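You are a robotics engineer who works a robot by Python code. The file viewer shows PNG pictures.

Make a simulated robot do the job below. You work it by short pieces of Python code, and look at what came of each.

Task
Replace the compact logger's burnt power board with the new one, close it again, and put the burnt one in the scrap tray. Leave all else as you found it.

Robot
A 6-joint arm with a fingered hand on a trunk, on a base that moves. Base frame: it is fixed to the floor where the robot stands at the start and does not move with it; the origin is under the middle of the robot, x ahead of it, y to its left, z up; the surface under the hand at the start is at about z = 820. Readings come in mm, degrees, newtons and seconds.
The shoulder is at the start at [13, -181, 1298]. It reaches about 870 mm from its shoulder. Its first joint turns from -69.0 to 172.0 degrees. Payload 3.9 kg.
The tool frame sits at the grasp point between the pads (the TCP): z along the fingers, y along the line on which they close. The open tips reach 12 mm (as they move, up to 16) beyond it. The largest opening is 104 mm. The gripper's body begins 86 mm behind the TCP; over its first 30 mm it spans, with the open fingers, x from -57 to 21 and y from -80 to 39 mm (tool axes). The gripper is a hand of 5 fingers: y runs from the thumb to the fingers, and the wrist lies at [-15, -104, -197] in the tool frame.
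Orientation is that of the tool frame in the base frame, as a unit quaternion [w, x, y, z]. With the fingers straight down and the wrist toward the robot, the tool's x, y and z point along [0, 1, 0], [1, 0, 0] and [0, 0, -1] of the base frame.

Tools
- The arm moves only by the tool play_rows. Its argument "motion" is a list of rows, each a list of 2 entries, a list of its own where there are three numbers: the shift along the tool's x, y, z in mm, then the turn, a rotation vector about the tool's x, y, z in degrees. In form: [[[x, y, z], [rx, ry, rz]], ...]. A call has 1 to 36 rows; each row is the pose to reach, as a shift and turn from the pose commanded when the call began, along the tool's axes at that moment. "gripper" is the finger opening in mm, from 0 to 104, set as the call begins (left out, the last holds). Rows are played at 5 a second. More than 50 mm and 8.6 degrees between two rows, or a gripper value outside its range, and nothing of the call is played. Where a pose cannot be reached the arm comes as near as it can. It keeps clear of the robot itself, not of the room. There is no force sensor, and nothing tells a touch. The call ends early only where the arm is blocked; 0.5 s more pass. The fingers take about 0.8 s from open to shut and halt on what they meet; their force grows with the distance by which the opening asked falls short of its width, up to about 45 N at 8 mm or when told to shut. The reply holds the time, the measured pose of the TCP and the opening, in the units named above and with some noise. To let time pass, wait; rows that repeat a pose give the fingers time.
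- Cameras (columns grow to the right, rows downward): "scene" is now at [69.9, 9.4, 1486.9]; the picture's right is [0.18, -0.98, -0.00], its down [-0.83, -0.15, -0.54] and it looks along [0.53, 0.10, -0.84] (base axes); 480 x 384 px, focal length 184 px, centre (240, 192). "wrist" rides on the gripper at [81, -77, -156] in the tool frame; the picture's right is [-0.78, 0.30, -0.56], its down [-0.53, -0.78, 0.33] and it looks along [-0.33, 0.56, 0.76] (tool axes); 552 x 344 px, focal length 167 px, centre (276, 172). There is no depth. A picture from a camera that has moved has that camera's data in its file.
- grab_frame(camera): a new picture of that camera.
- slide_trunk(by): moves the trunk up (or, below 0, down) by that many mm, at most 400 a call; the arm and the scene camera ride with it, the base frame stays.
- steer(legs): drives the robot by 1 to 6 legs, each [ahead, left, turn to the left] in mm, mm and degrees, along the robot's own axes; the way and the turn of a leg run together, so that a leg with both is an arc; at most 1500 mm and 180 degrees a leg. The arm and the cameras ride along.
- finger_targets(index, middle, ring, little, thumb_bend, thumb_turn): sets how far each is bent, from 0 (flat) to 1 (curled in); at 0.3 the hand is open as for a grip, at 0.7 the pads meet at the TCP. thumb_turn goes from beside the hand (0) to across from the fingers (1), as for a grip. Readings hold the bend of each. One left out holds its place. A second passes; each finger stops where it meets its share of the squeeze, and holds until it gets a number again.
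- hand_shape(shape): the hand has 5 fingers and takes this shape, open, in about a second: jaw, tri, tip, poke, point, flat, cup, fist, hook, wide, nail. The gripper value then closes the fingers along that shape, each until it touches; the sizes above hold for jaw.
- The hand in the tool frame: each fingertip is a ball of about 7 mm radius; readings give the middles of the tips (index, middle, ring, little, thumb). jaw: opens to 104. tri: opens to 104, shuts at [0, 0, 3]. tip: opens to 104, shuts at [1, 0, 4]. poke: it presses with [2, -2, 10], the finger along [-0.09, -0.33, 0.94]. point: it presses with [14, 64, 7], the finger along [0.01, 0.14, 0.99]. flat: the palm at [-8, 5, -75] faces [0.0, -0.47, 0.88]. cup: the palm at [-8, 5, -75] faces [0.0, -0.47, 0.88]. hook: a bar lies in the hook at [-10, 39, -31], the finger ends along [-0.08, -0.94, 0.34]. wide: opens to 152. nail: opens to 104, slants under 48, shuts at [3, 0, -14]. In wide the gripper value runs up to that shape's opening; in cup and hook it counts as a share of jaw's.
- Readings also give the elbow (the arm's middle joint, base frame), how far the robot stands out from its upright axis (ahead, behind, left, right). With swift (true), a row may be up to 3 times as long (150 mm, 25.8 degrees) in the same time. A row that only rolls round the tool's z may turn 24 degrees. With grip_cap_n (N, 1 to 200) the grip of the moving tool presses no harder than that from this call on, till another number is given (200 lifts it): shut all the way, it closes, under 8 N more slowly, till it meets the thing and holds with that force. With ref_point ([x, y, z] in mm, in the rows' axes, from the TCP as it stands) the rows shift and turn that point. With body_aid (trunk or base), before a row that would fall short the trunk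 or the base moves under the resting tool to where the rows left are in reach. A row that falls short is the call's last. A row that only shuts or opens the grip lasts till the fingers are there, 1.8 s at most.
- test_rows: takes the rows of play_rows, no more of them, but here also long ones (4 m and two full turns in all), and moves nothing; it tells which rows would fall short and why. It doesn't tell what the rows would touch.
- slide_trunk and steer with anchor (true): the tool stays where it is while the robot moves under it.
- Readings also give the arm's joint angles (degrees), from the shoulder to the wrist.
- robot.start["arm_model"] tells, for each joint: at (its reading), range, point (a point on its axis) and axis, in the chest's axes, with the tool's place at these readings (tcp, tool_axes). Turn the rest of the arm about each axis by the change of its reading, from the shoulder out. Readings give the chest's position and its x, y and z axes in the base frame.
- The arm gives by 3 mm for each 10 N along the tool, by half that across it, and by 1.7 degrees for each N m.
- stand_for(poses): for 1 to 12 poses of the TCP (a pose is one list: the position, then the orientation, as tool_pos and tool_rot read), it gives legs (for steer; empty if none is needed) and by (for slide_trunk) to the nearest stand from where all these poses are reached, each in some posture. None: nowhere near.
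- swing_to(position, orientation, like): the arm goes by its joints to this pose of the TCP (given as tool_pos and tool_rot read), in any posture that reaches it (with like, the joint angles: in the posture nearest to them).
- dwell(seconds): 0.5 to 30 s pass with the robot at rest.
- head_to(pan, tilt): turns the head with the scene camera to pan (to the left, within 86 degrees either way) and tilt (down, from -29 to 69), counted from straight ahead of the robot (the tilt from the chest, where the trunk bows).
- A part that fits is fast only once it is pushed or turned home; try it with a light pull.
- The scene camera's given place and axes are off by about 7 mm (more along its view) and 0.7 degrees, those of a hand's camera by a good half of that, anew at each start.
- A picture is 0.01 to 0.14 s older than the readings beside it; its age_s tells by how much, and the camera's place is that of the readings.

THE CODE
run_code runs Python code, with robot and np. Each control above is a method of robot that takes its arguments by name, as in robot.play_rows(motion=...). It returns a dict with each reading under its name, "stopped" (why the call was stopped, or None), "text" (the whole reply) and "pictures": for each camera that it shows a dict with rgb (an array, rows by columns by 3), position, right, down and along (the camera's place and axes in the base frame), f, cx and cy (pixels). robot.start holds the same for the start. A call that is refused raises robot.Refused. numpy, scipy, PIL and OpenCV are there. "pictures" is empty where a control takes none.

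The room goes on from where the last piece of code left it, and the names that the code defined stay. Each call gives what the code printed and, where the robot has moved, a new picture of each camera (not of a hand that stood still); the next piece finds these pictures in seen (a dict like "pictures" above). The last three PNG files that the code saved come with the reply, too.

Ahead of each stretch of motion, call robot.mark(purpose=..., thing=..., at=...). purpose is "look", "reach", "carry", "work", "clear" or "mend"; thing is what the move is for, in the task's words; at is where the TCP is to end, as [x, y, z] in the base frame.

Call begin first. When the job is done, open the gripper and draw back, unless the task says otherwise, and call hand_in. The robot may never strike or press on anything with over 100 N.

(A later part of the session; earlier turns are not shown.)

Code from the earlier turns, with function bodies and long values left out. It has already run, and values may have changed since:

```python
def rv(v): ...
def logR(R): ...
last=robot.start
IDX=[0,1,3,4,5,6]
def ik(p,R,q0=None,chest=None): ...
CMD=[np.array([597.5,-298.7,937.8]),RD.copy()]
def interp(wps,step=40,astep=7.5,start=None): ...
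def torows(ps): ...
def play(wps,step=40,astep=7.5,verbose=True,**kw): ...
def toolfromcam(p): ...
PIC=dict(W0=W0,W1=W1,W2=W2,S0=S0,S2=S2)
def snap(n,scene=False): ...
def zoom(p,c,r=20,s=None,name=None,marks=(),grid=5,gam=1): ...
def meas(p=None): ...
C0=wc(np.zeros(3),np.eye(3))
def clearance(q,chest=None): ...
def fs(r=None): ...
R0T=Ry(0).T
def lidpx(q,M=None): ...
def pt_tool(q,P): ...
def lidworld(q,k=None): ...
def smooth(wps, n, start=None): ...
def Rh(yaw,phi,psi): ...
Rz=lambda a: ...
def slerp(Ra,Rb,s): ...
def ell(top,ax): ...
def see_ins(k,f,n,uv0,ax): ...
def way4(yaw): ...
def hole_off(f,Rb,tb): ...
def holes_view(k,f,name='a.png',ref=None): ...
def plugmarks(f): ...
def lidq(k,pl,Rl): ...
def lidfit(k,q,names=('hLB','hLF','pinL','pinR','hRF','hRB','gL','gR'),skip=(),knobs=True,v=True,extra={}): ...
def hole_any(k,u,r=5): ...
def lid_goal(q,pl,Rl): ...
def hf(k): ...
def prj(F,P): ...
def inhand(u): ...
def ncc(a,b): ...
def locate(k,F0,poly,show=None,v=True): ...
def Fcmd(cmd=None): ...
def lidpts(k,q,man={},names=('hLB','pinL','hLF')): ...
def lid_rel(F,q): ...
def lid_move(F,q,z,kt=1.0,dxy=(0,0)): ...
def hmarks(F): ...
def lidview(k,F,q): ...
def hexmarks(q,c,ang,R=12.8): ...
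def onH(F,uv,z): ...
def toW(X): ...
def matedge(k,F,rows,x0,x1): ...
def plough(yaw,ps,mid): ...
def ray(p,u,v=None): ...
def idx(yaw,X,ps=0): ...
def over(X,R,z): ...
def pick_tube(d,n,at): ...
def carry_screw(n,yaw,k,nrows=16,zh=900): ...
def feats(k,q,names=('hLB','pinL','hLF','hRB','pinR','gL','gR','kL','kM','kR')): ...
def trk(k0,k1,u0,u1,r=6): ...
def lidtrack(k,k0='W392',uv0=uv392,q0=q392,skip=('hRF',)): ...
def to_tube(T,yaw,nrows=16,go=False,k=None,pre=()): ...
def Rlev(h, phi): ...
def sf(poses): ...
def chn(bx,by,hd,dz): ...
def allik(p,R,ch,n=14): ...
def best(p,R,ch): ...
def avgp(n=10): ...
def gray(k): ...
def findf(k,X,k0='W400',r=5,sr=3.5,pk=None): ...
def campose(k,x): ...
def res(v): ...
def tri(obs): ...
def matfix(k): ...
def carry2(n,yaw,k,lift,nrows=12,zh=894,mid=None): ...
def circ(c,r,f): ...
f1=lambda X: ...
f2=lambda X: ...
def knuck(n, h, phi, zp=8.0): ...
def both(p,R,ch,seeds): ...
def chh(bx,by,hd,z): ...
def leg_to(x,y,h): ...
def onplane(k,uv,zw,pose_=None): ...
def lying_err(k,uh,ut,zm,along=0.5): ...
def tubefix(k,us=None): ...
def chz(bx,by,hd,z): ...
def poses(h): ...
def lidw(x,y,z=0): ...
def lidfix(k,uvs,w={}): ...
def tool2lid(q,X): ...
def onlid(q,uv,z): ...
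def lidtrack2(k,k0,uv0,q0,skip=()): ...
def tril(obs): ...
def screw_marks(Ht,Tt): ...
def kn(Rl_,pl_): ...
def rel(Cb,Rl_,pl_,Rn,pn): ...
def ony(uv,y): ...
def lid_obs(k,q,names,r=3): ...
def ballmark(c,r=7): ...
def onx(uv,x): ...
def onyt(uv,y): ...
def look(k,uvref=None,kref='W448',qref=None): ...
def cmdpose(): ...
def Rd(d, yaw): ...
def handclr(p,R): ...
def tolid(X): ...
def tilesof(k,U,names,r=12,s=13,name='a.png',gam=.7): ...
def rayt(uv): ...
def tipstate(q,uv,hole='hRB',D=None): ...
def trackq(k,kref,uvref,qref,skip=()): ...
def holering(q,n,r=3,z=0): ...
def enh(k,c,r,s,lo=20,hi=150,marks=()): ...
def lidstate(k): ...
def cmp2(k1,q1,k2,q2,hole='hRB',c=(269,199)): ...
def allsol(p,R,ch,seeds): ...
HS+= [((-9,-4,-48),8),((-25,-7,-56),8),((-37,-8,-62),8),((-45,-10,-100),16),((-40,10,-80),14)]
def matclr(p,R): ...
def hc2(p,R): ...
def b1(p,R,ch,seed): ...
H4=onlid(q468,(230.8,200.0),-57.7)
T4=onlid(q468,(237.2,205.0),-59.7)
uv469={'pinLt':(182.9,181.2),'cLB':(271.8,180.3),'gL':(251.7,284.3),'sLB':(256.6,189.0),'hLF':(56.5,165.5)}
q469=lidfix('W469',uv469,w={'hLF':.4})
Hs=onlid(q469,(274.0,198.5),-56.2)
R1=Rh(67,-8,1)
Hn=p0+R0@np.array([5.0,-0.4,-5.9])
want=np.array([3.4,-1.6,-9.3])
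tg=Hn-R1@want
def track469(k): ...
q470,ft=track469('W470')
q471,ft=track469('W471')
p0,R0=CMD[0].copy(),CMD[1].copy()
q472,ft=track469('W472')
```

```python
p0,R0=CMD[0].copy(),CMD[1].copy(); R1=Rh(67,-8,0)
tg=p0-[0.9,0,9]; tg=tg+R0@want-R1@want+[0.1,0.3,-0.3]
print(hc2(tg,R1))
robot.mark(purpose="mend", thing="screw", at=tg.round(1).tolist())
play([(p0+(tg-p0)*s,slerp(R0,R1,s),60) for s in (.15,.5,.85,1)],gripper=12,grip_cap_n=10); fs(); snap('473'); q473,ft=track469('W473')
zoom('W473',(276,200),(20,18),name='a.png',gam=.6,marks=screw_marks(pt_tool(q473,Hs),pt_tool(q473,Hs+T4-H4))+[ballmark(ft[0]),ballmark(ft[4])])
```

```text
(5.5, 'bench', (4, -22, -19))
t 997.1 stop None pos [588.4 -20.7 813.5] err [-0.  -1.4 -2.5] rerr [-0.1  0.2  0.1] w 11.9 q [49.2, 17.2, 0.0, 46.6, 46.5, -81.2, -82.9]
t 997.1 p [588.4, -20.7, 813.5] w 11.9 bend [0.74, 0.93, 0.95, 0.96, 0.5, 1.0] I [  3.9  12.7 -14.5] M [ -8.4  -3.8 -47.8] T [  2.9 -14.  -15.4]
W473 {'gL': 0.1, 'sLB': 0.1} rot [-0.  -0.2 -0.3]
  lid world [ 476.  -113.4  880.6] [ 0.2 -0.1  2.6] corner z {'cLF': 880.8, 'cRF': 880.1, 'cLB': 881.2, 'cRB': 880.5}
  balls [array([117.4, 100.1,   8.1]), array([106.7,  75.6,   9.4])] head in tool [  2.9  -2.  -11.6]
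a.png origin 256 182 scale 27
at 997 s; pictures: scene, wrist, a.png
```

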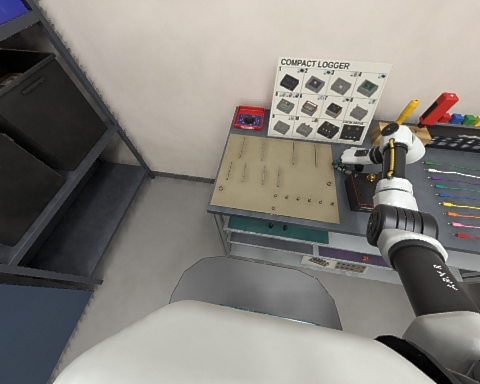

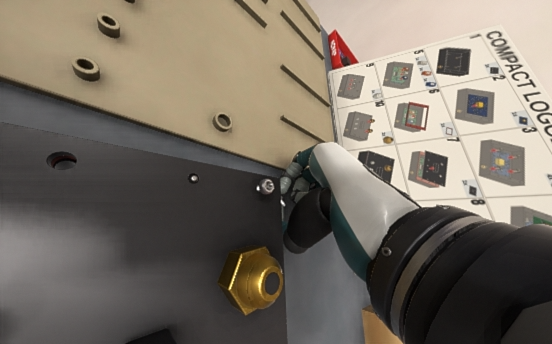

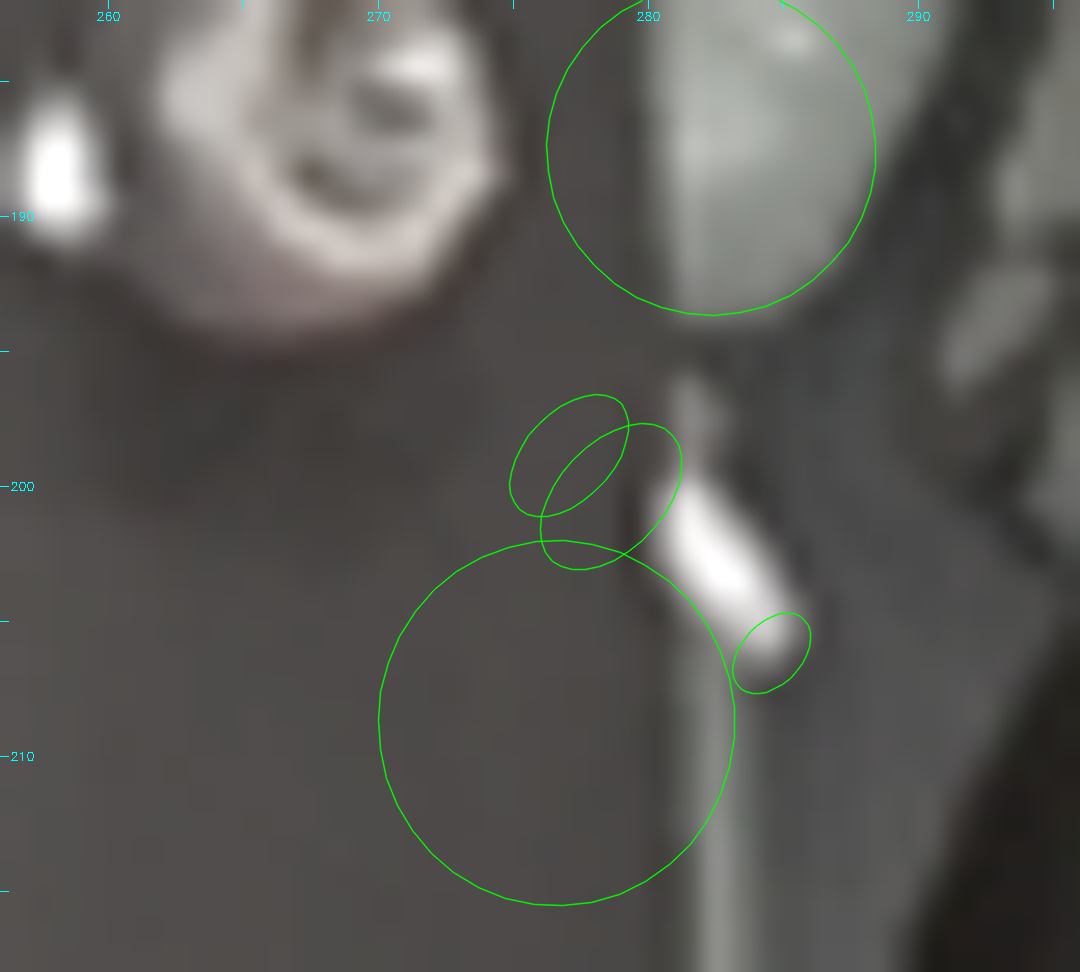

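```python
p0,R0=CMD[0].copy(),CMD[1].copy(); tg=p0+R0@np.array([-1.1,1.4,0]); tg[2]=p0[2]+0.1
robot.mark(purpose="reach", thing="screw", at=tg.round(1).tolist())
play([(tg,R0,60)]*3,gripper=4.8,grip_cap_n=3); fs(); snap('474'); q474,ft=track469('W474'); print(np.linalg.norm(ft[0]-ft[4]))
zoom('W474',(276,200),(20,18),name='a.png',gam=.6,marks=screw_marks(pt_tool(q474,Hs),pt_tool(q474,Hs+T4-H4))+[ballmark(ft[0]),ballmark(ft[4])])
```

```text
t 998.1 stop None pos [589.7 -18.7 814.1] err [-0.3 -0.2 -2. ] rerr [-0.1  0.2  0.1] w 8.2 q [49.6, 17.0, 0.0, 45.9, 46.3, -81.0, -83.1]
t 998.1 p [589.7, -18.7, 814.1] w 8.2 bend [0.74, 0.96, 0.98, 0.99, 0.5, 1.0] I [  4.2  11.1 -13.6] M [ -7.3  -4.  -51.5] T [  3.4 -11.2 -15.8]
W474 {'gL': 0.1, 'sLB': 0.1} rot [-0.  -0.2 -0.3]
  lid world [ 474.6 -111.9  881.7] [ 0.2 -0.1  2.6] corner z {'cLF': 881.8, 'cRF': 881.2, 'cLB': 882.2, 'cRB': 881.5}
  balls [array([118.4,  99.9,   6.8]), array([109.2,  79.6,   9.3])] head in tool [  3.9  -3.9 -12.1]
22.42253330915131
a.png origin 256 182 scale 27
at 998 s; pictures: scene, wrist, a.png
```

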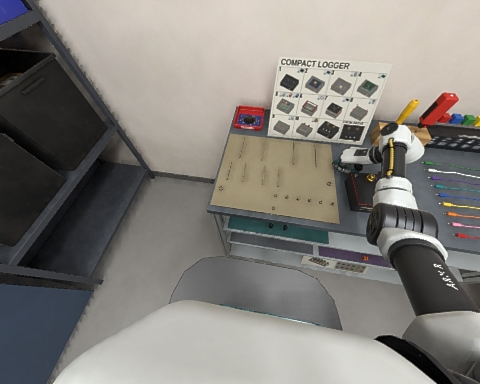

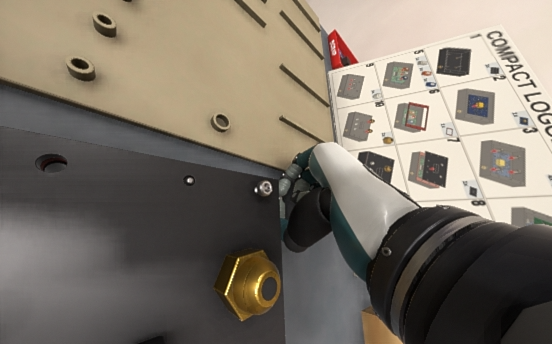

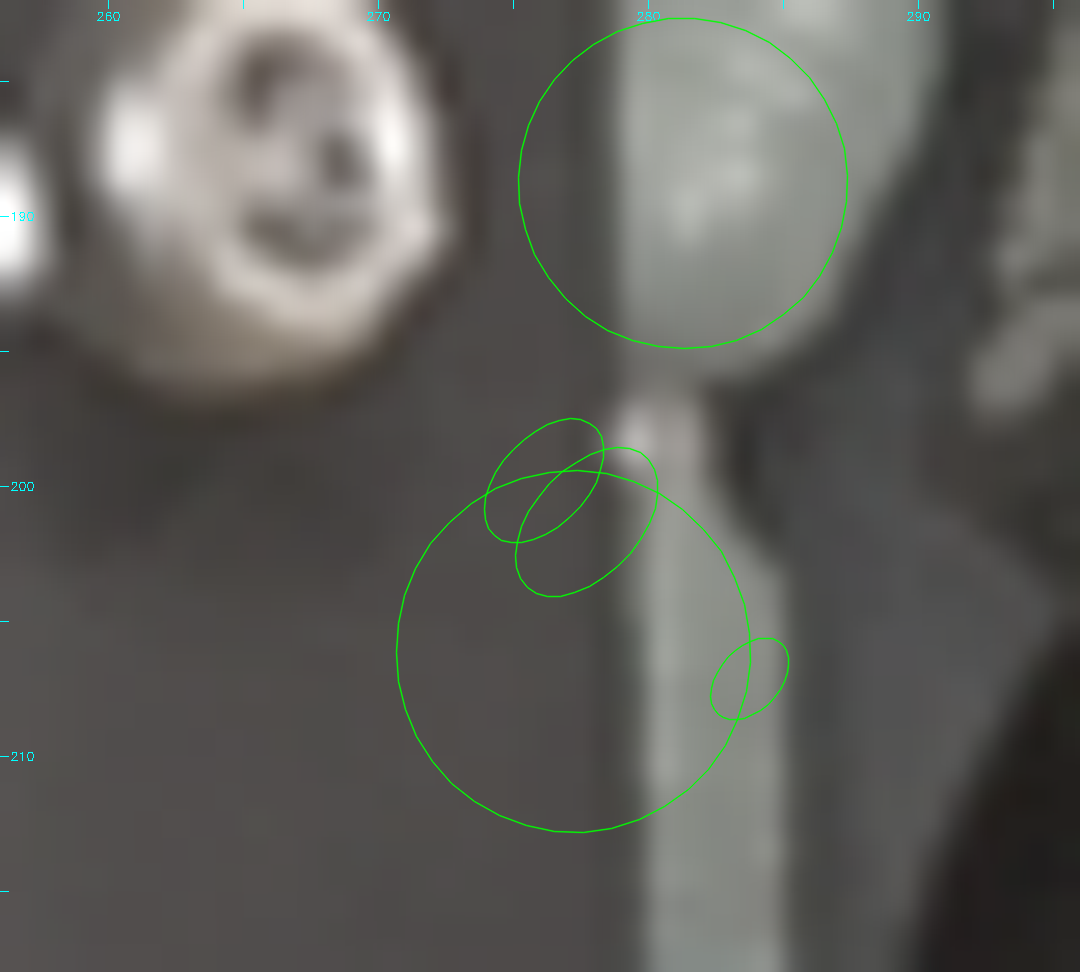

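```python
p0,R0=CMD[0].copy(),CMD[1].copy()
robot.mark(purpose="carry", thing="screw", at=(p0+[0,0,11]).round(1).tolist())
play([(p0+[0.1*z,0,z],R0,60) for z in (0.3,2,5,8.5,11)]); fs(); snap('475'); q475,ft=track469('W475'); print(np.linalg.norm(ft[0]-ft[4]))
zoom('W475',(276,200),(20,18),name='a.png',gam=.6,marks=screw_marks(pt_tool(q475,Hs),pt_tool(q475,Hs+T4-H4))+[ballmark(ft[0]),ballmark(ft[4])])
zoom('W475',(276,200),(14,11),name='b.png',gam=.6)
```

```text
t 999.5 stop None pos [591.2 -16.7 826.4] err [ 0.1  1.8 -0.7] rerr [-0.1  0.1  0.1] w 6.0 q [49.2, 17.2, 0.0, 48.7, 46.2, -82.7, -81.4]
t 999.5 p [591.2, -16.7, 826.4] w 6.0 bend [0.75, 0.97, 0.98, 1.0, 0.5, 1.0] I [  3.9   9.6 -14.6] M [ -8.1  -4.1 -53.1] T [  3.2  -9.5 -16. ]
W475 {'sLB': 0.0} rot [-0.  0.  0.]
  lid world [ 476.  -112.6  881.7] [-0.   0.   2.9] corner z {'cLF': 881.7, 'cRF': 881.7, 'cLB': 881.7, 'cRB': 881.7}
  balls [array([118.9,  98.8,  20.2]), array([111. ,  81.4,  21.8])] head in tool [ 6.3 -4.6 -0.1]
19.164028803985868
a.png origin 256 182 scale 27
b.png origin 262 189 scale 45
at 1000 s; pictures: scene, wrist, a.png, b.png
```

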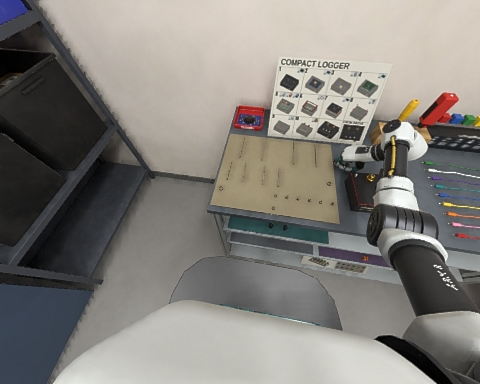

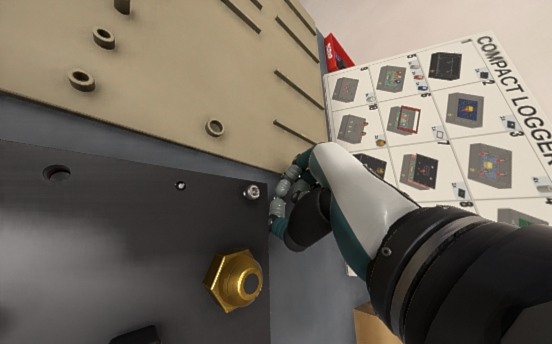

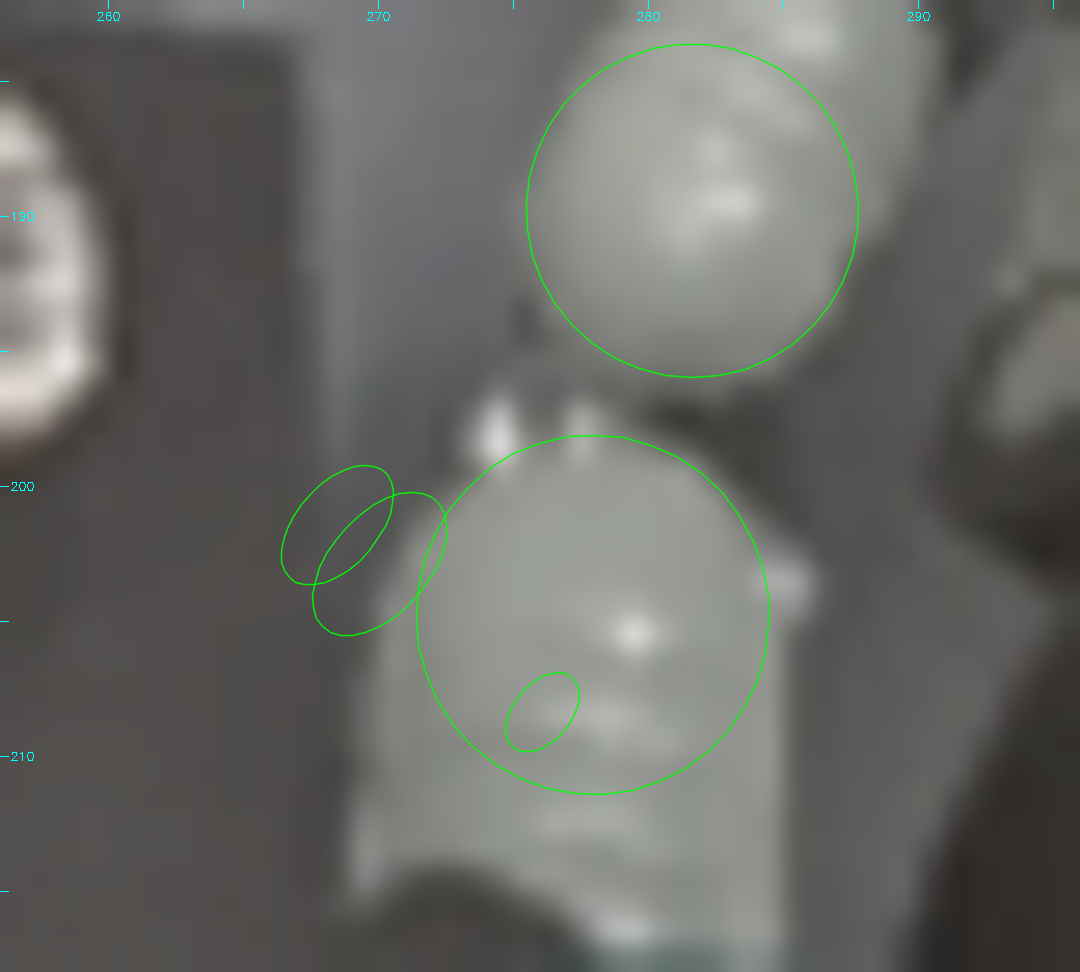

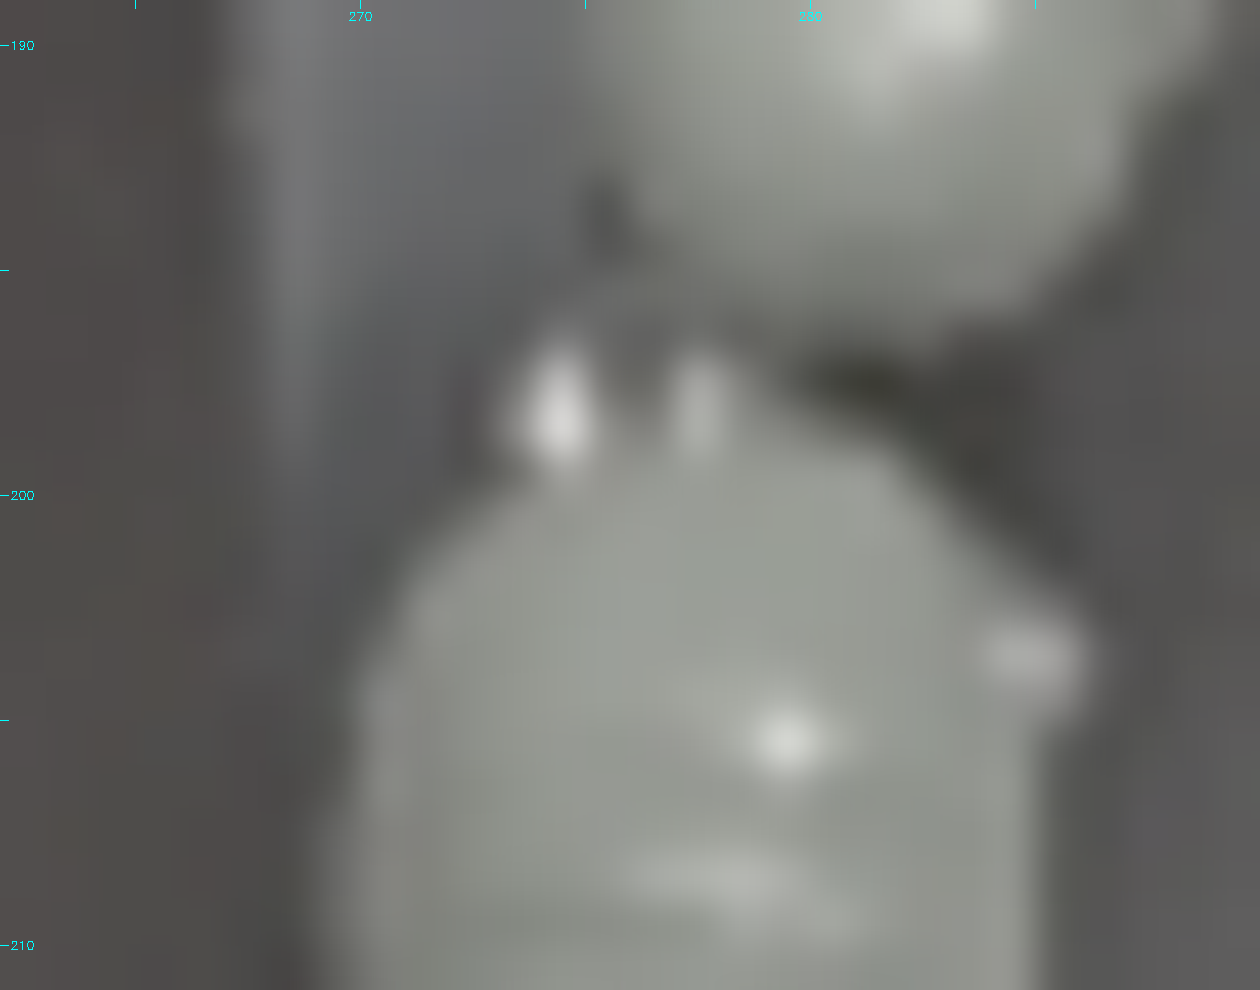

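```python
RL=Rh(98,-9,0); SHb=np.array([3.9,0,-9.5]); LAYH=np.array([357,-38,824.6])
pl=LAYH-RL@SHb; print(pl,hc2(pl,RL),matclr(pl,RL))
keep=list(HS); HS[:]=keep[8:]; print(handclr(pl,RL)); HS[:]=keep
p0,R0=CMD[0].copy(),CMD[1].copy()
wp=[(p0+[0,6,30],R0),(np.array([565,15,885.]),slerp(R0,RL,.1)),(np.array([470,22,892.]),slerp(R0,RL,.45)),(np.array([385,5,880.]),slerp(R0,RL,.85)),(pl+[0,8,35],RL),(pl+[0,0,5],RL)]
sm=smooth(wp,18)
q=np.array(last['joint angles'],float)
for a,b,_ in sm:
    q,e=ik(a,b,q); print(a.round(0),round(e,1),q[IDX].round(0),clearance(q),hc2(a,b)[:2],matclr(a,b))
print(robot.test_rows(motion=torows([(a,b) for a,b,_ in sm]+[(pl-[0,0,2],RL)]))['text'].split('\n')[0])
```

```text
[362.29 -37.26 815.83] (5.2, 'bench', (4, -22, -19)) 26.0
(7.0, 'lid', (-43, 17, -46))
[591. -17. 837.] 0.0 [ 50.  17.  49.  47. -83. -81.] (37, 'logger', 13) (12.9, 'lid') 24.8
[591. -14. 852.] 0.0 [ 49.  17.  53.  46. -86. -78.] (50, 'logger', 13) (22.4, 'lid') 34.5
[586.  -7. 863.] 0.0 [ 47.  17.  59.  47. -88. -76.] (59, 'logger', 13) (20.0, 'lid') 42.3
[575.   5. 875.] 0.0 [ 44.  17.  66.  47. -91. -73.] (67, 'logger', 13) (15.2, 'lid') 51.8
[561.  15. 885.] 0.0 [ 41.  17.  73.  49. -95. -70.] (76, 'logger', 13) (17.9, 'lid') 62.5
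[539.  17. 887.] 0.0 [ 38.  19.  80.  51. -97. -70.] (78, 'logger', 13) (13.2, 'sLB') 64.1
[516.  19. 889.] 0.0 [ 34.  21.  86.  55. -99. -69.] (80, 'logger', 13) (20.4, 'sLB') 65.8
[492.  20. 890.] 0.0 [  30.   23.   92.   58. -101.  -68.] (82, 'logger', 13) (23.5, 'lid') 67.6
[468.  22. 892.] 0.0 [  26.   25.   98.   62. -101.  -67.] (83, 'logger', 13) (25.4, 'lid') 68.9
[445.  17. 888.] 0.0 [  22.   29.  101.   67. -101.  -68.] (79, 'logger', 13) (20.8, 'lid') 65.6
[422.  12. 885.] 0.0 [  19.   33.  105.   71. -100.  -70.] (75, 'logger', 13) (16.5, 'lid') 62.3
[400.   8. 882.] 0.0 [ 15.  36. 108.  76. -99. -71.] (72, 'logger', 13) (16.0, 'lid') 59.3
[383.   2. 878.] 0.0 [ 12.  40. 109.  79. -97. -73.] (70, 'logger', 13) (23.5, 'lid') 55.3
[374. -12. 865.] 0.0 [ 10.  42. 108.  81. -96. -78.] (60, 'logger', 13) (28.1, 'lid') 47.1
[366. -24. 855.] 0.0 [  8.  44. 106.  83. -95. -81.] (53, 'logger', 13) (27.3, 'lid') 45.0
[362. -32. 841.] 0.0 [  7.  44. 104.  83. -94. -84.] (42, 'logger', 13) (14.6, 'lid') 38.7
[362. -35. 828.] 0.0 [  7.  43. 102.  81. -94. -87.] (31, 'logger', 13) (8.5, 'lid') 32.4
[362. -37. 821.] 0.0 [  7.  42. 101.  81. -94. -88.] (25, 'logger', 13) (7.0, 'lid') 29.0
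every row is in reach
at 1000 s; pictures: scene, wrist
```

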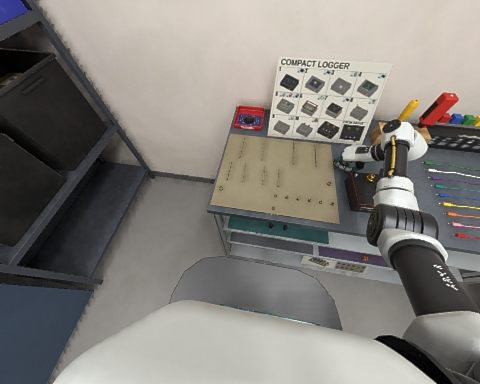

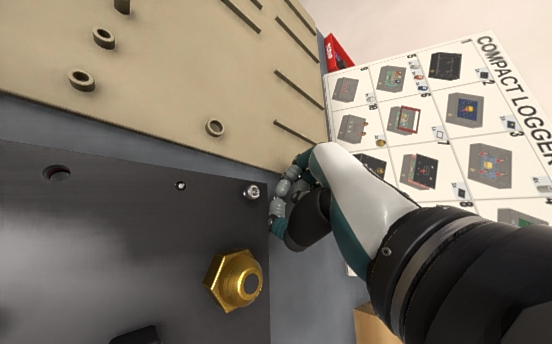

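```python
LAYH=np.array([358,-28,824.6]); pl=LAYH-RL@SHb
keep=list(HS); HS[:]=keep[8:]; print(handclr(pl,RL)); HS[:]=keep
wp=[(p0+[0,6,32],R0),(np.array([567,18,892.]),slerp(R0,RL,.1)),(np.array([470,25,898.]),slerp(R0,RL,.45)),(np.array([385,8,884.]),slerp(R0,RL,.85)),(pl+[0,6,35],RL),(pl+[0,0,4],RL)]
sm=smooth(wp,18)
t=robot.test_rows(motion=torows([(a,b) for a,b,_ in sm]+[(pl-[0,0,2],RL)]))['text']; print(t.split('\n')[0])
robot.mark(purpose="carry", thing="screw", at=pl.round(1).tolist())
if t.startswith('every'):
    play(sm,astep=8.4); fs(); snap('476')
    zoom('W476',(276,200),(20,16),name='a.png',gam=.6)
```

```text
(7.4, 'lid', (-37, -8, -62))
every row is in reach
t 1003.5 stop None pos [362.7 -25.6 818.8] err [-0.6  1.7 -1. ] rerr [ 0.1  0.  -0.3] w 5.9 q [7.0, 40.5, 0.0, 103.1, 78.9, -94.4, -85.7]
t 1003.5 p [362.7, -25.6, 818.8] w 5.9 bend [0.75, 0.97, 0.98, 1.0, 0.5, 1.0] I [  3.9   9.6 -14.6] M [ -8.1  -4.1 -53.1] T [  3.2  -9.5 -16. ]
a.png origin 256 184 scale 31
at 1003 s; pictures: scene, wrist, a.png
```

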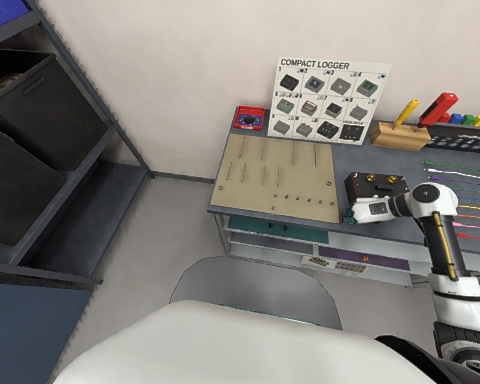

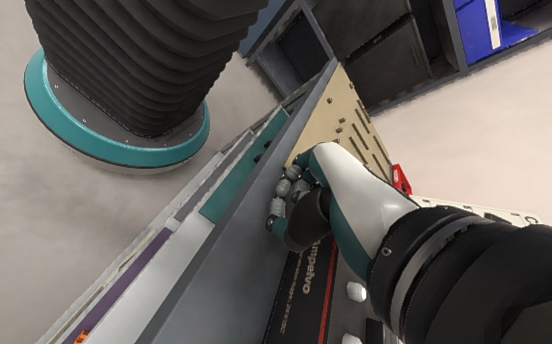

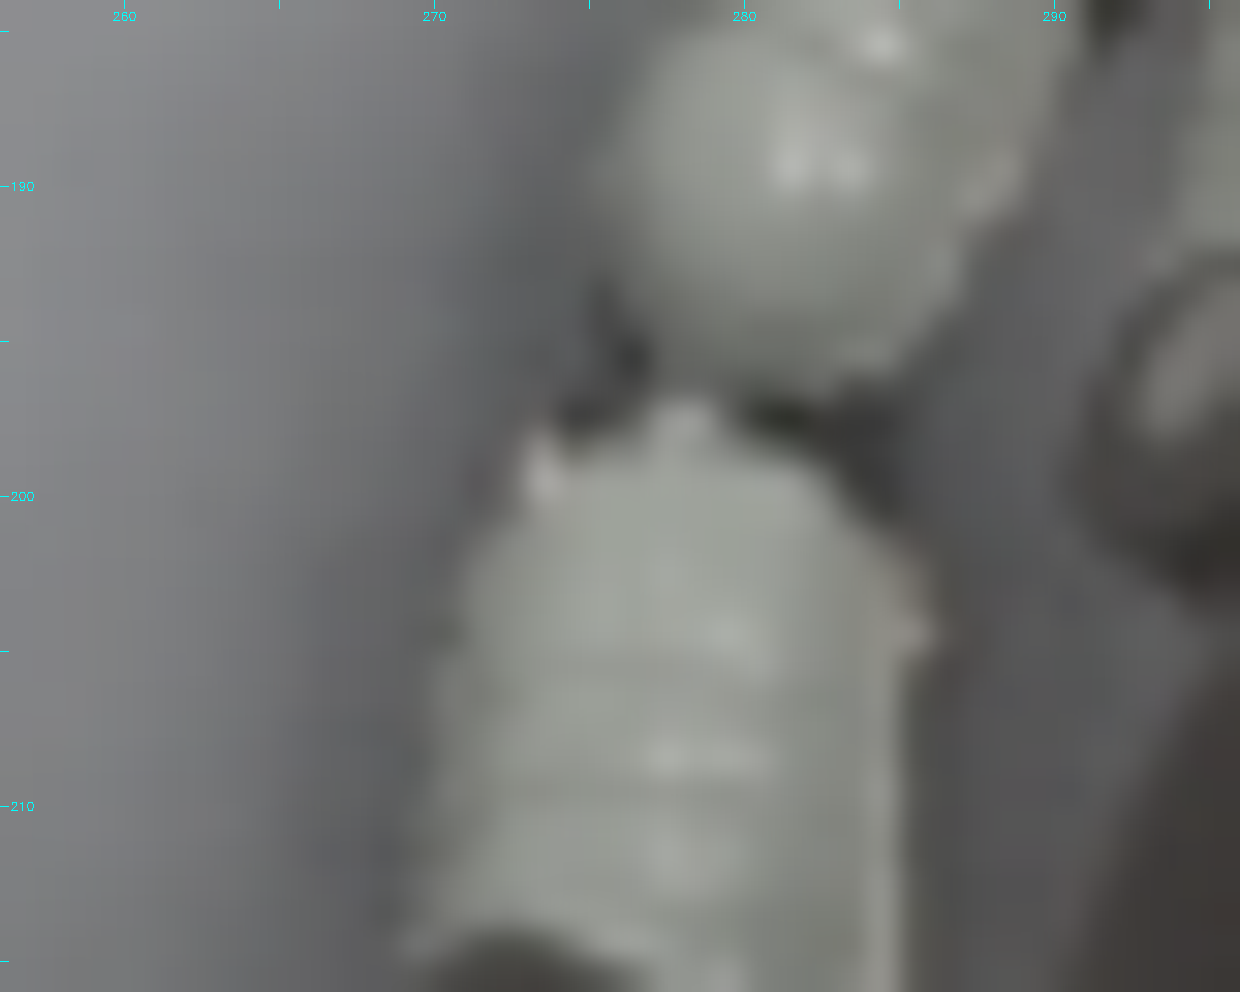

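```python
p0,R0=CMD[0].copy(),CMD[1].copy(); tg=p0-[0,0,3.4]
robot.mark(purpose="carry", thing="screw", at=tg.round(1).tolist())
play([(p0-[0,0,z],R0,60) for z in (1.8,3,3.4)]); fs()
robot.mark(purpose="clear", thing="screw", at=(tg+[0,0,22]).round(1).tolist())
play([(tg+[0,0,z],R0,60) for z in (0,0,0.5,4,12,22)],gripper=15); fs(); snap('477')
zoom('W477',(270,202),(28,20),name='a.png',gam=.7)
```

```text
t 1004.1 stop None pos [362.1 -26.3 816.1] err [-1.2  1.  -0.3] rerr [-0.  -0.1 -0.3] w 6.0 q [7.1, 40.3, 0.0, 102.6, 78.6, -94.4, -86.2]
t 1004.1 p [362.1, -26.3, 816.1] w 6.0 bend [0.75, 0.97, 0.98, 1.0, 0.5, 1.0] I [  3.9   9.6 -14.6] M [ -8.1  -4.1 -53.1] T [  3.2  -9.5 -16. ]
t 1006.5 stop None pos [363.  -27.8 836.6] err [-0.3 -0.5 -1.8] rerr [-0.  -0.1 -0.3] w 15.0 q [7.3, 42.9, 0.0, 105.2, 81.4, -94.4, -83.3]
t 1006.5 p [363.0, -27.8, 836.6] w 15.0 bend [0.73, 0.93, 0.95, 0.96, 0.5, 1.0] I [  2.6  15.7 -14.1] M [ -9.   -3.6 -46.9] T [  2.4 -15.2 -15.3]
a.png origin 242 182 scale 25
at 1007 s; pictures: scene, wrist, a.png
```

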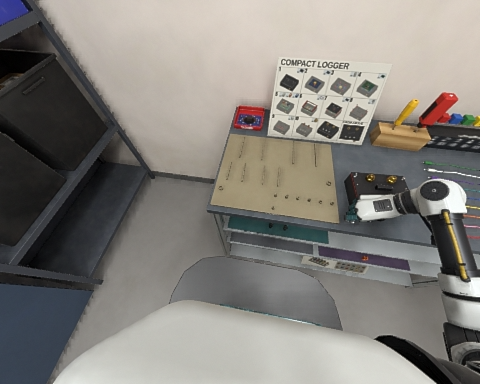

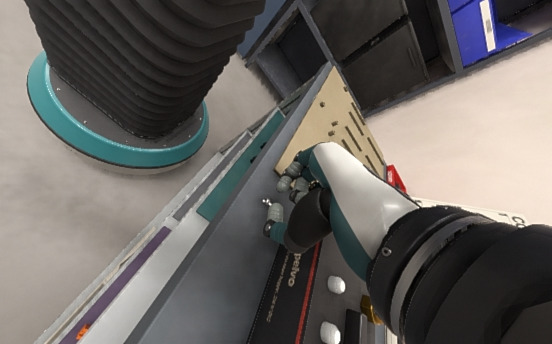

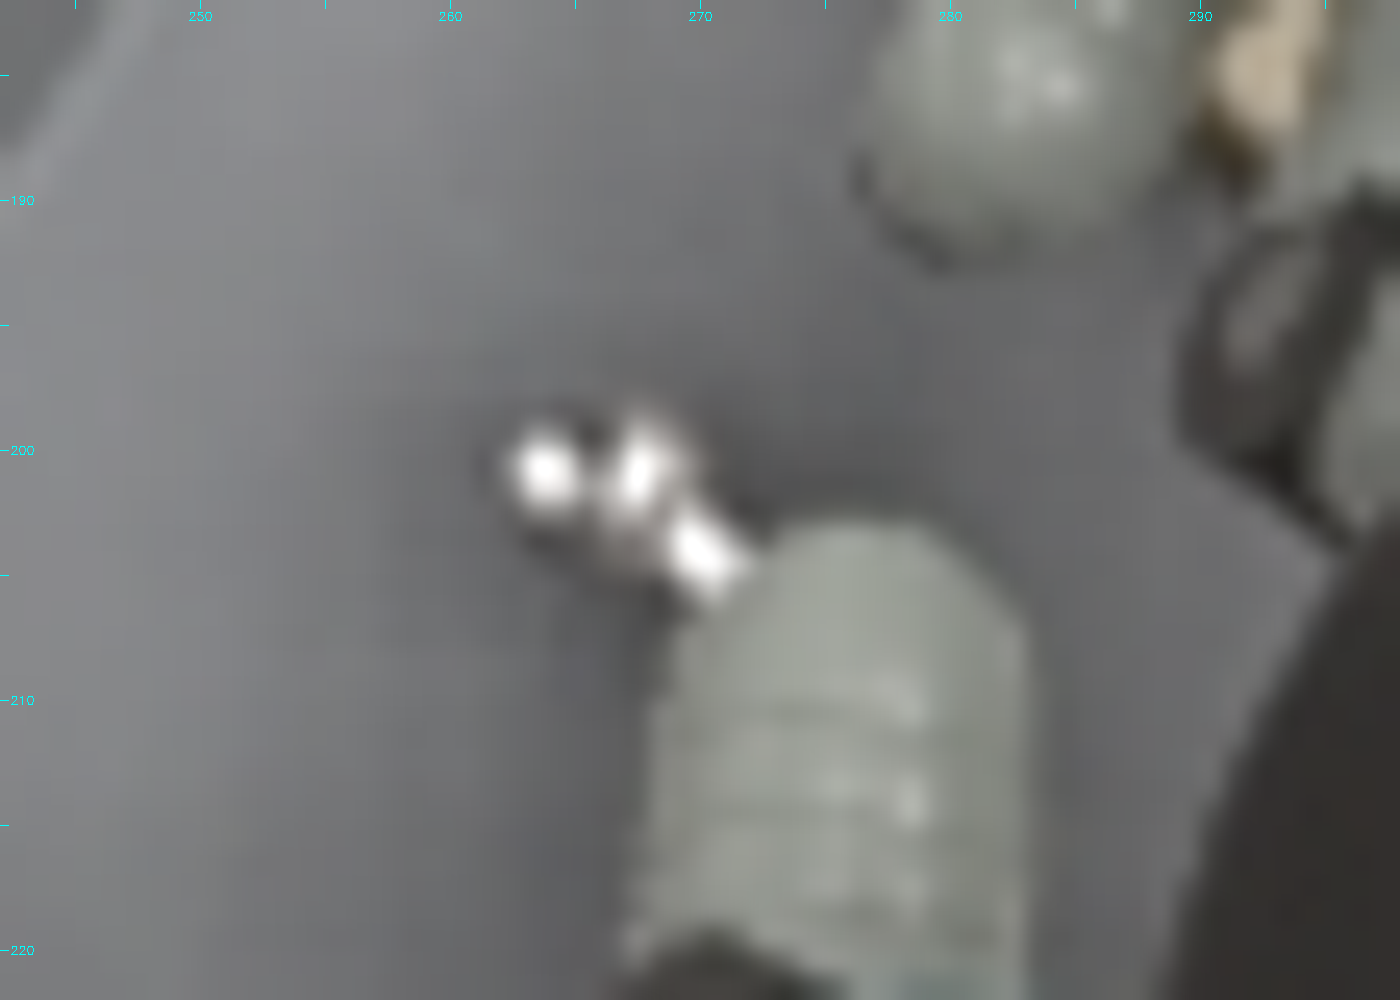

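```python
pm,Rm=meas(PIC['W477']); o=pm+Rm@C0['position']
def onbench(uv,z): dw=Rm@rayt(uv); return o+dw*(z-o[2])/dw[2]
Hw=onbench((266.0,201.3),824.6); Sw=onbench((271,204.7),823.2); hd=np.degrees(np.arctan2(*(Sw-Hw)[1::-1])); print(Hw,Sw,hd)
RP=Rh(hd+6-90,26,0); want=np.array([3.7,-1.4,-9.3]); tg=Hw-RP@want; print(tg); tg[2]=813.5+12
p0,R0=CMD[0].copy(),CMD[1].copy(); y0,y1=98,hd+6-90
wp=[]
for s in np.linspace(0,1,13)[1:]:
    ph=-9+35*s**1.5; z=p0[2]+(tg[2]-p0[2])*s+38*np.sin(np.pi*s)**.8 if s<1 else tg[2]
    wp.append((np.r_[p0[:2]+(tg[:2]-p0[:2])*s+np.array([0,-14])*np.sin(np.pi*s),z],Rh(y0+(y1-y0)*s,ph,0)))
sm=smooth(wp,28)
q=np.array(last['joint angles'],float)
for i,(a,b,_) in enumerate(sm):
    q,e=ik(a,b,q)
    if i%2: print(a.round(0),round(e,1),q[IDX].round(0),clearance(q),hc2(a,b)[:2],matclr(a,b))
print(max(np.linalg.norm(logR(a[1].T@b[1])) for a,b in zip(sm[:-1],sm[1:])))
print(robot.test_rows(motion=torows([(a,b) for a,b,_ in sm]+[(tg-[0,0,13],RP)]))['text'].split('\n')[0])
```

```text
[359.69 -28.07 824.6 ] [369.25 -25.9  823.2 ] 12.782278399430771
[360.85 -29.15 814.62]
[363. -29. 842.] 0.0 [  6.  45. 106.  82. -91. -80.] (43, 'logger', 13) (14.1, 'lid') 37.1
[363. -31. 849.] 0.0 [  3.  48. 109.  82. -85. -72.] (49, 'logger', 13) (13.5, 'lid') 42.6
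[363. -33. 855.] 0.0 [ -1.  52. 113.  81. -76. -61.] (55, 'logger', 13) (11.8, 'lid') 49.3
[363. -36. 861.] 0.0 [ -6.  56. 117.  77. -67. -45.] (61, 'logger', 13) (11.3, 'lid') 56.5
[363. -39. 867.] 0.0 [-11.  59. 121.  68. -59. -25.] (65, 'logger', 13) (14.2, 'lid') 62.9
[362. -41. 870.] 0.0 [-15.  59. 124.  56. -55.  -2.] (68, 'logger', 13) (16.5, 'lid') 67.9
[362. -42. 870.] 0.0 [-17.  55. 126.  42. -58.  22.] (69, 'logger', 13) (17.8, 'lid') 70.5
[362. -41. 866.] 0.0 [-17.  47. 127.  29. -63.  39.] (69, 'logger', 13) (16.6, 'lid') 68.6
[362. -39. 860.] 0.0 [-16.  37. 127.  17. -69.  51.] (68, 'logger', 13) (15.4, 'lid') 60.5
[361. -37. 852.] 0.0 [-15.  27. 127.   5. -73.  60.] (68, 'logger', 13) (17.2, 'lid') 49.4
[361. -34. 844.] 0.0 [-14.  18. 125.  -6. -74.  67.] (69, 'logger', 13) (21.8, 'lid') 38.2
[361. -32. 836.] 0.0 [-13.  12. 123. -15. -74.  74.] (70, 'bench', 13) (26.4, 'bench') 28.3
[361. -30. 829.] 0.0 [-13.   7. 120. -22. -72.  80.] (62, 'bench', 13) (19.3, 'bench') 20.3
[361. -29. 826.] 0.0 [-13.   5. 119. -25. -72.  83.] (57, 'bench', 13) (15.3, 'bench') 16.2
9.926403404628779
every row is in reach
at 1007 s; pictures: scene, wrist
```

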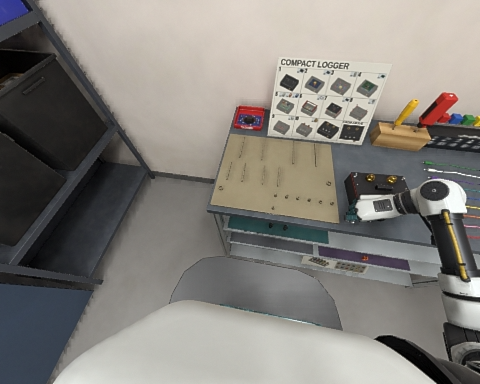

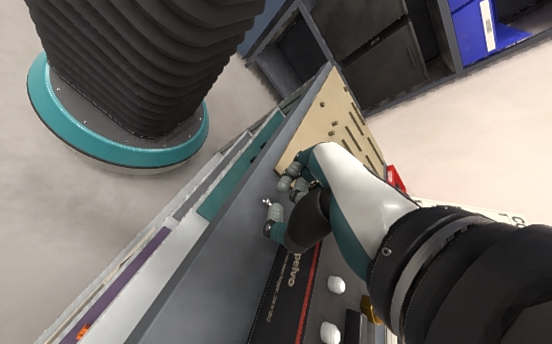

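```python
def smooth2(wps,vmax=45,amax=8.2,ramp=3,start=None):
    ps=[tuple(start or CMD)]+interp(wps,1,0.25,start)
    L=np.r_[0,np.cumsum([max(np.linalg.norm(b[0]-a[0])/vmax,np.linalg.norm(logR(a[1].T@b[1]))/amax) for a,b in zip(ps[:-1],ps[1:])])]
    n=int(np.ceil(L[-1]/0.96))
    while True:
        v=np.minimum(1,np.minimum(np.arange(1,n+1),np.arange(n,0,-1))/(ramp+.5))
        if L[-1]/v.sum()<=0.96: break
        n+=1
    s=np.cumsum(v)/v.sum()*L[-1]
    return [(ps[j][0],ps[j][1],60) for j in np.minimum(len(ps)-1,np.searchsorted(L,s-1e-6))]
sm=smooth2(wp); print(len(sm))
t=robot.test_rows(motion=torows([(a,b) for a,b,_ in sm]+[(tg-[0,0,13],RP)]))['text']; print(t.split('\n')[0])
robot.mark(purpose="reach", thing="screw", at=tg.round(1).tolist())
if t.startswith('every'):
    play(sm,astep=8.55); fs(); snap('478')
    q478=lidq('W478',np.array([475.6,-113.3,881.3]),Rz(3.1)); U8=lidpx(q478)
    tilesof('W478',U8,['hLF','pinLt','sLB','cLF','gL','gR','kL','kM','kR','sRF','pinRt','cRF'],r=11,s=14,name='b.png')
    zoom('W478',(270,202),(22,16),name='a.png',gam=.7)
```

```text
25
every row is in reach
t 1012.4 stop None pos [360.8 -27.5 823.6] err [-0.   1.7 -1.9] rerr [-0.2 -0.2  0.2] w 15.1 q [-13.2, 4.0, 0.0, 119.7, -26.1, -71.6, 82.8]
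t 1012.4 p [360.8, -27.5, 823.6] w 15.1 bend [0.73, 0.93, 0.95, 0.96, 0.5, 1.0] I [  2.6  15.7 -14.1] M [ -9.   -3.6 -46.9] T [  2.4 -15.2 -15.3]
a.png origin 248 186 scale 31
at 1012 s; pictures: scene, wrist, b.png, a.png
```

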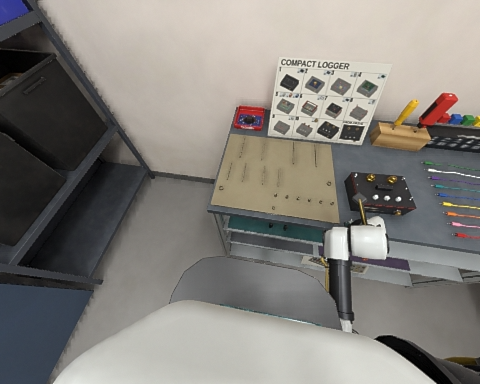

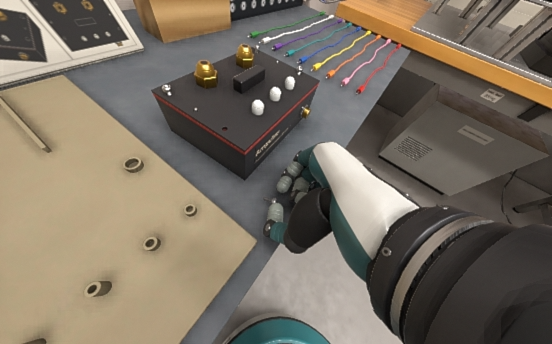

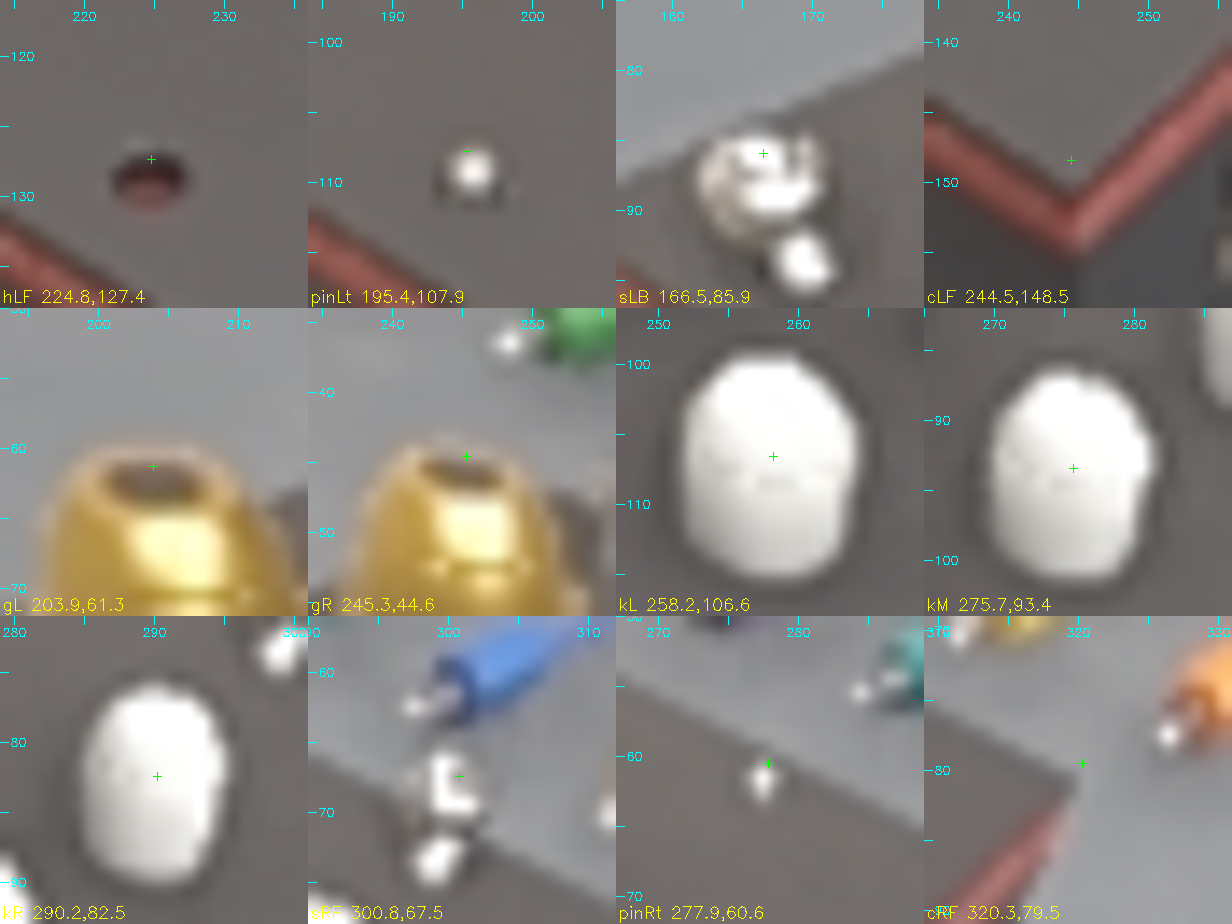

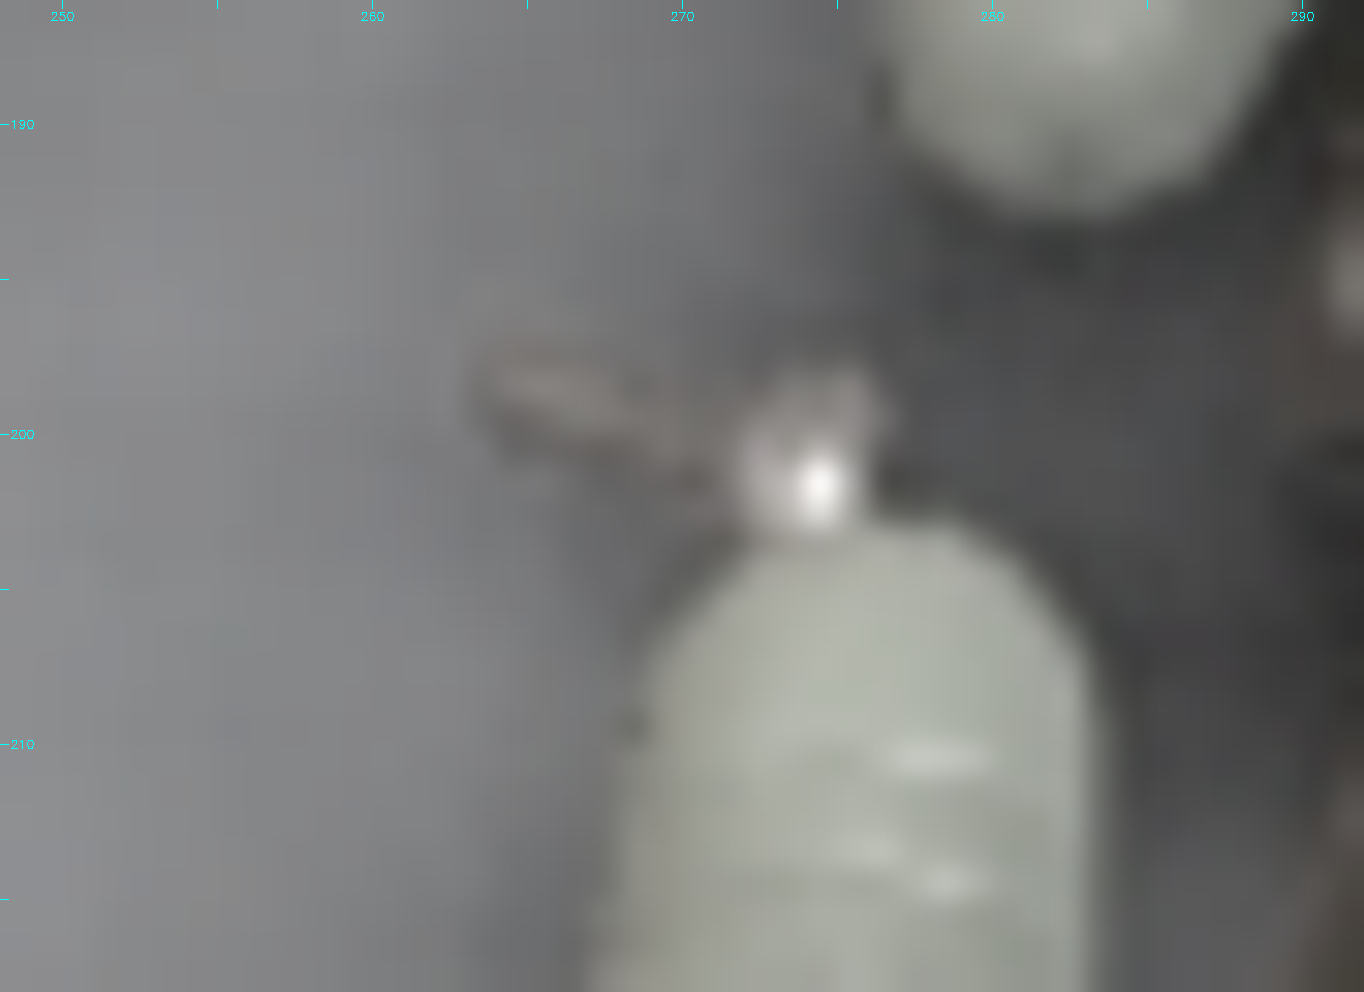

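```python
uv478={'hLF':(224.6,128.9),'pinLt':(195.8,109.1),'sLB':(166.4,87.9),'gL':(204.0,62.4),'gR':(245.0,45.7),'kL':(257.9,107.3),'kM':(275.4,93.9),'kR':(290,83),'sRF':(299.8,68.6),'pinRt':(277.5,61.7),'cRF':(320.1,80.6)}
q478=lidfix('W478',uv478); lidworld(q478,'W478'); ft=np.array(last['fingertips'])
H5=onlid(q478,(274.1,200.7),-57.7); T5=onlid(q478,(263.6,198.6),-59.7); print(H5,T5,np.linalg.norm(T5-H5),np.degrees(np.arctan2(*(T5-H5)[1::-1])))
Hs=onlid(q478,(274.1,200.7),-56.2); Ht=pt_tool(q478,Hs); print('head tool',Ht,[(tool2lid(q478,ft[i])+[0,0,61.7]).round(1) for i in (0,4)])
p0,R0=CMD[0].copy(),CMD[1].copy(); want=np.array([3.5,-1.0,-9.5]); d=R0@(Ht-want); print(d)
```

```text
W478 {'hLF': 0.2, 'pinLt': 0.4, 'sLB': 0.5, 'gL': 0.4, 'gR': 0.1, 'kL': 0.6, 'kM': 0.7, 'kR': 0.6, 'sRF': 0.6, 'pinRt': 0.1, 'cRF': 0.2} rot [0.  0.2 0.2]
  lid world [ 475.4 -112.6  880.1] [0.  0.  3.2] corner z {'cLF': 880.2, 'cRF': 880.1, 'cLB': 880.2, 'cRB': 880.1}
[-110.07   90.38  -57.7 ] [-98.17  94.96 -59.7 ] 12.90770569197691 21.004276455477996
head tool [0.89 0.35 0.23] [array([-110.7,   75. ,   19.2]), array([-119.8,  104.6,   20.1])]
[ 2.25 -0.66 -9.89]
at 1012 s; pictures: none, as the robot has not moved
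```

```python
R1=Rh(26-90,26,0); tg=p0+R0@Ht-R1@want; tg[2]=p0[2]-9.9; print(tg,hc2(tg,R1),matclr(tg,R1))
robot.mark(purpose="reach", thing="screw", at=tg.round(1).tolist())
play([(p0+(tg-p0)*np.array([s,s,sz]),slerp(R0,R1,s),60) for s,sz in ((.4,.25),(.85,.6),(1,.88),(1,1))]); fs()
def look2(k):
    snap(k); q=lidtrack2('W'+k,'W478',uv478,q478); lidworld(q,'W'+k); ft=np.array(last['fingertips'])
    print('  sep',np.linalg.norm(ft[0]-ft[4]).round(1),'balls',[(tool2lid(q,ft[i])+[0,0,61.7]).round(1) for i in (0,4)],'head in tool',pt_tool(q,Hs).round(1))
    zoom('W'+k,(272,200),(20,18),name='a.png',gam=.6,marks=screw_marks(pt_tool(q,H5),pt_tool(q,T5))+[ballmark(ft[0]),ballmark(ft[4])])
    return q,ft
q479,ft=look2('479')
```

```text
[363.17 -29.65 815.6 ] (5.4, 'bench', (-27, 22, -35)) 12.2
t 1013.4 stop None pos [361.6 -30.9 814.7] err [-1.6 -1.2 -0.9] rerr [-0.1 -0.1 -0.4] w 15.1 q [-14.8, 8.4, 0.0, 119.4, -19.6, -67.6, 79.7]
t 1013.4 p [361.6, -30.9, 814.7] w 15.1 bend [0.73, 0.93, 0.95, 0.96, 0.5, 1.0] I [  2.6  15.7 -14.1] M [ -9.   -3.6 -46.9] T [  2.4 -15.2 -15.3]
W479 {'hLF': 0.2, 'pinLt': 0.0, 'sLB': 0.4, 'gL': 0.2, 'gR': 0.1, 'kL': 0.4, 'kM': 0.2, 'kR': 0.2, 'pinRt': 0.2, 'cRF': 0.2} rot [-0.1  0.1  0.2]
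  lid world [ 476.1 -113.2  880.1] [-0.   0.1  3.2] corner z {'cLF': 880.2, 'cRF': 880.3, 'cLB': 880.0, 'cRB': 880.0}
  sep 30.9 balls [array([-105.7,   73.7,   10.4]), array([-118.2,  102. ,   11.4])] head in tool [ 2.6 -2.1 -8.6]
a.png origin 252 182 scale 27
at 1013 s; pictures: scene, wrist, a.png
```

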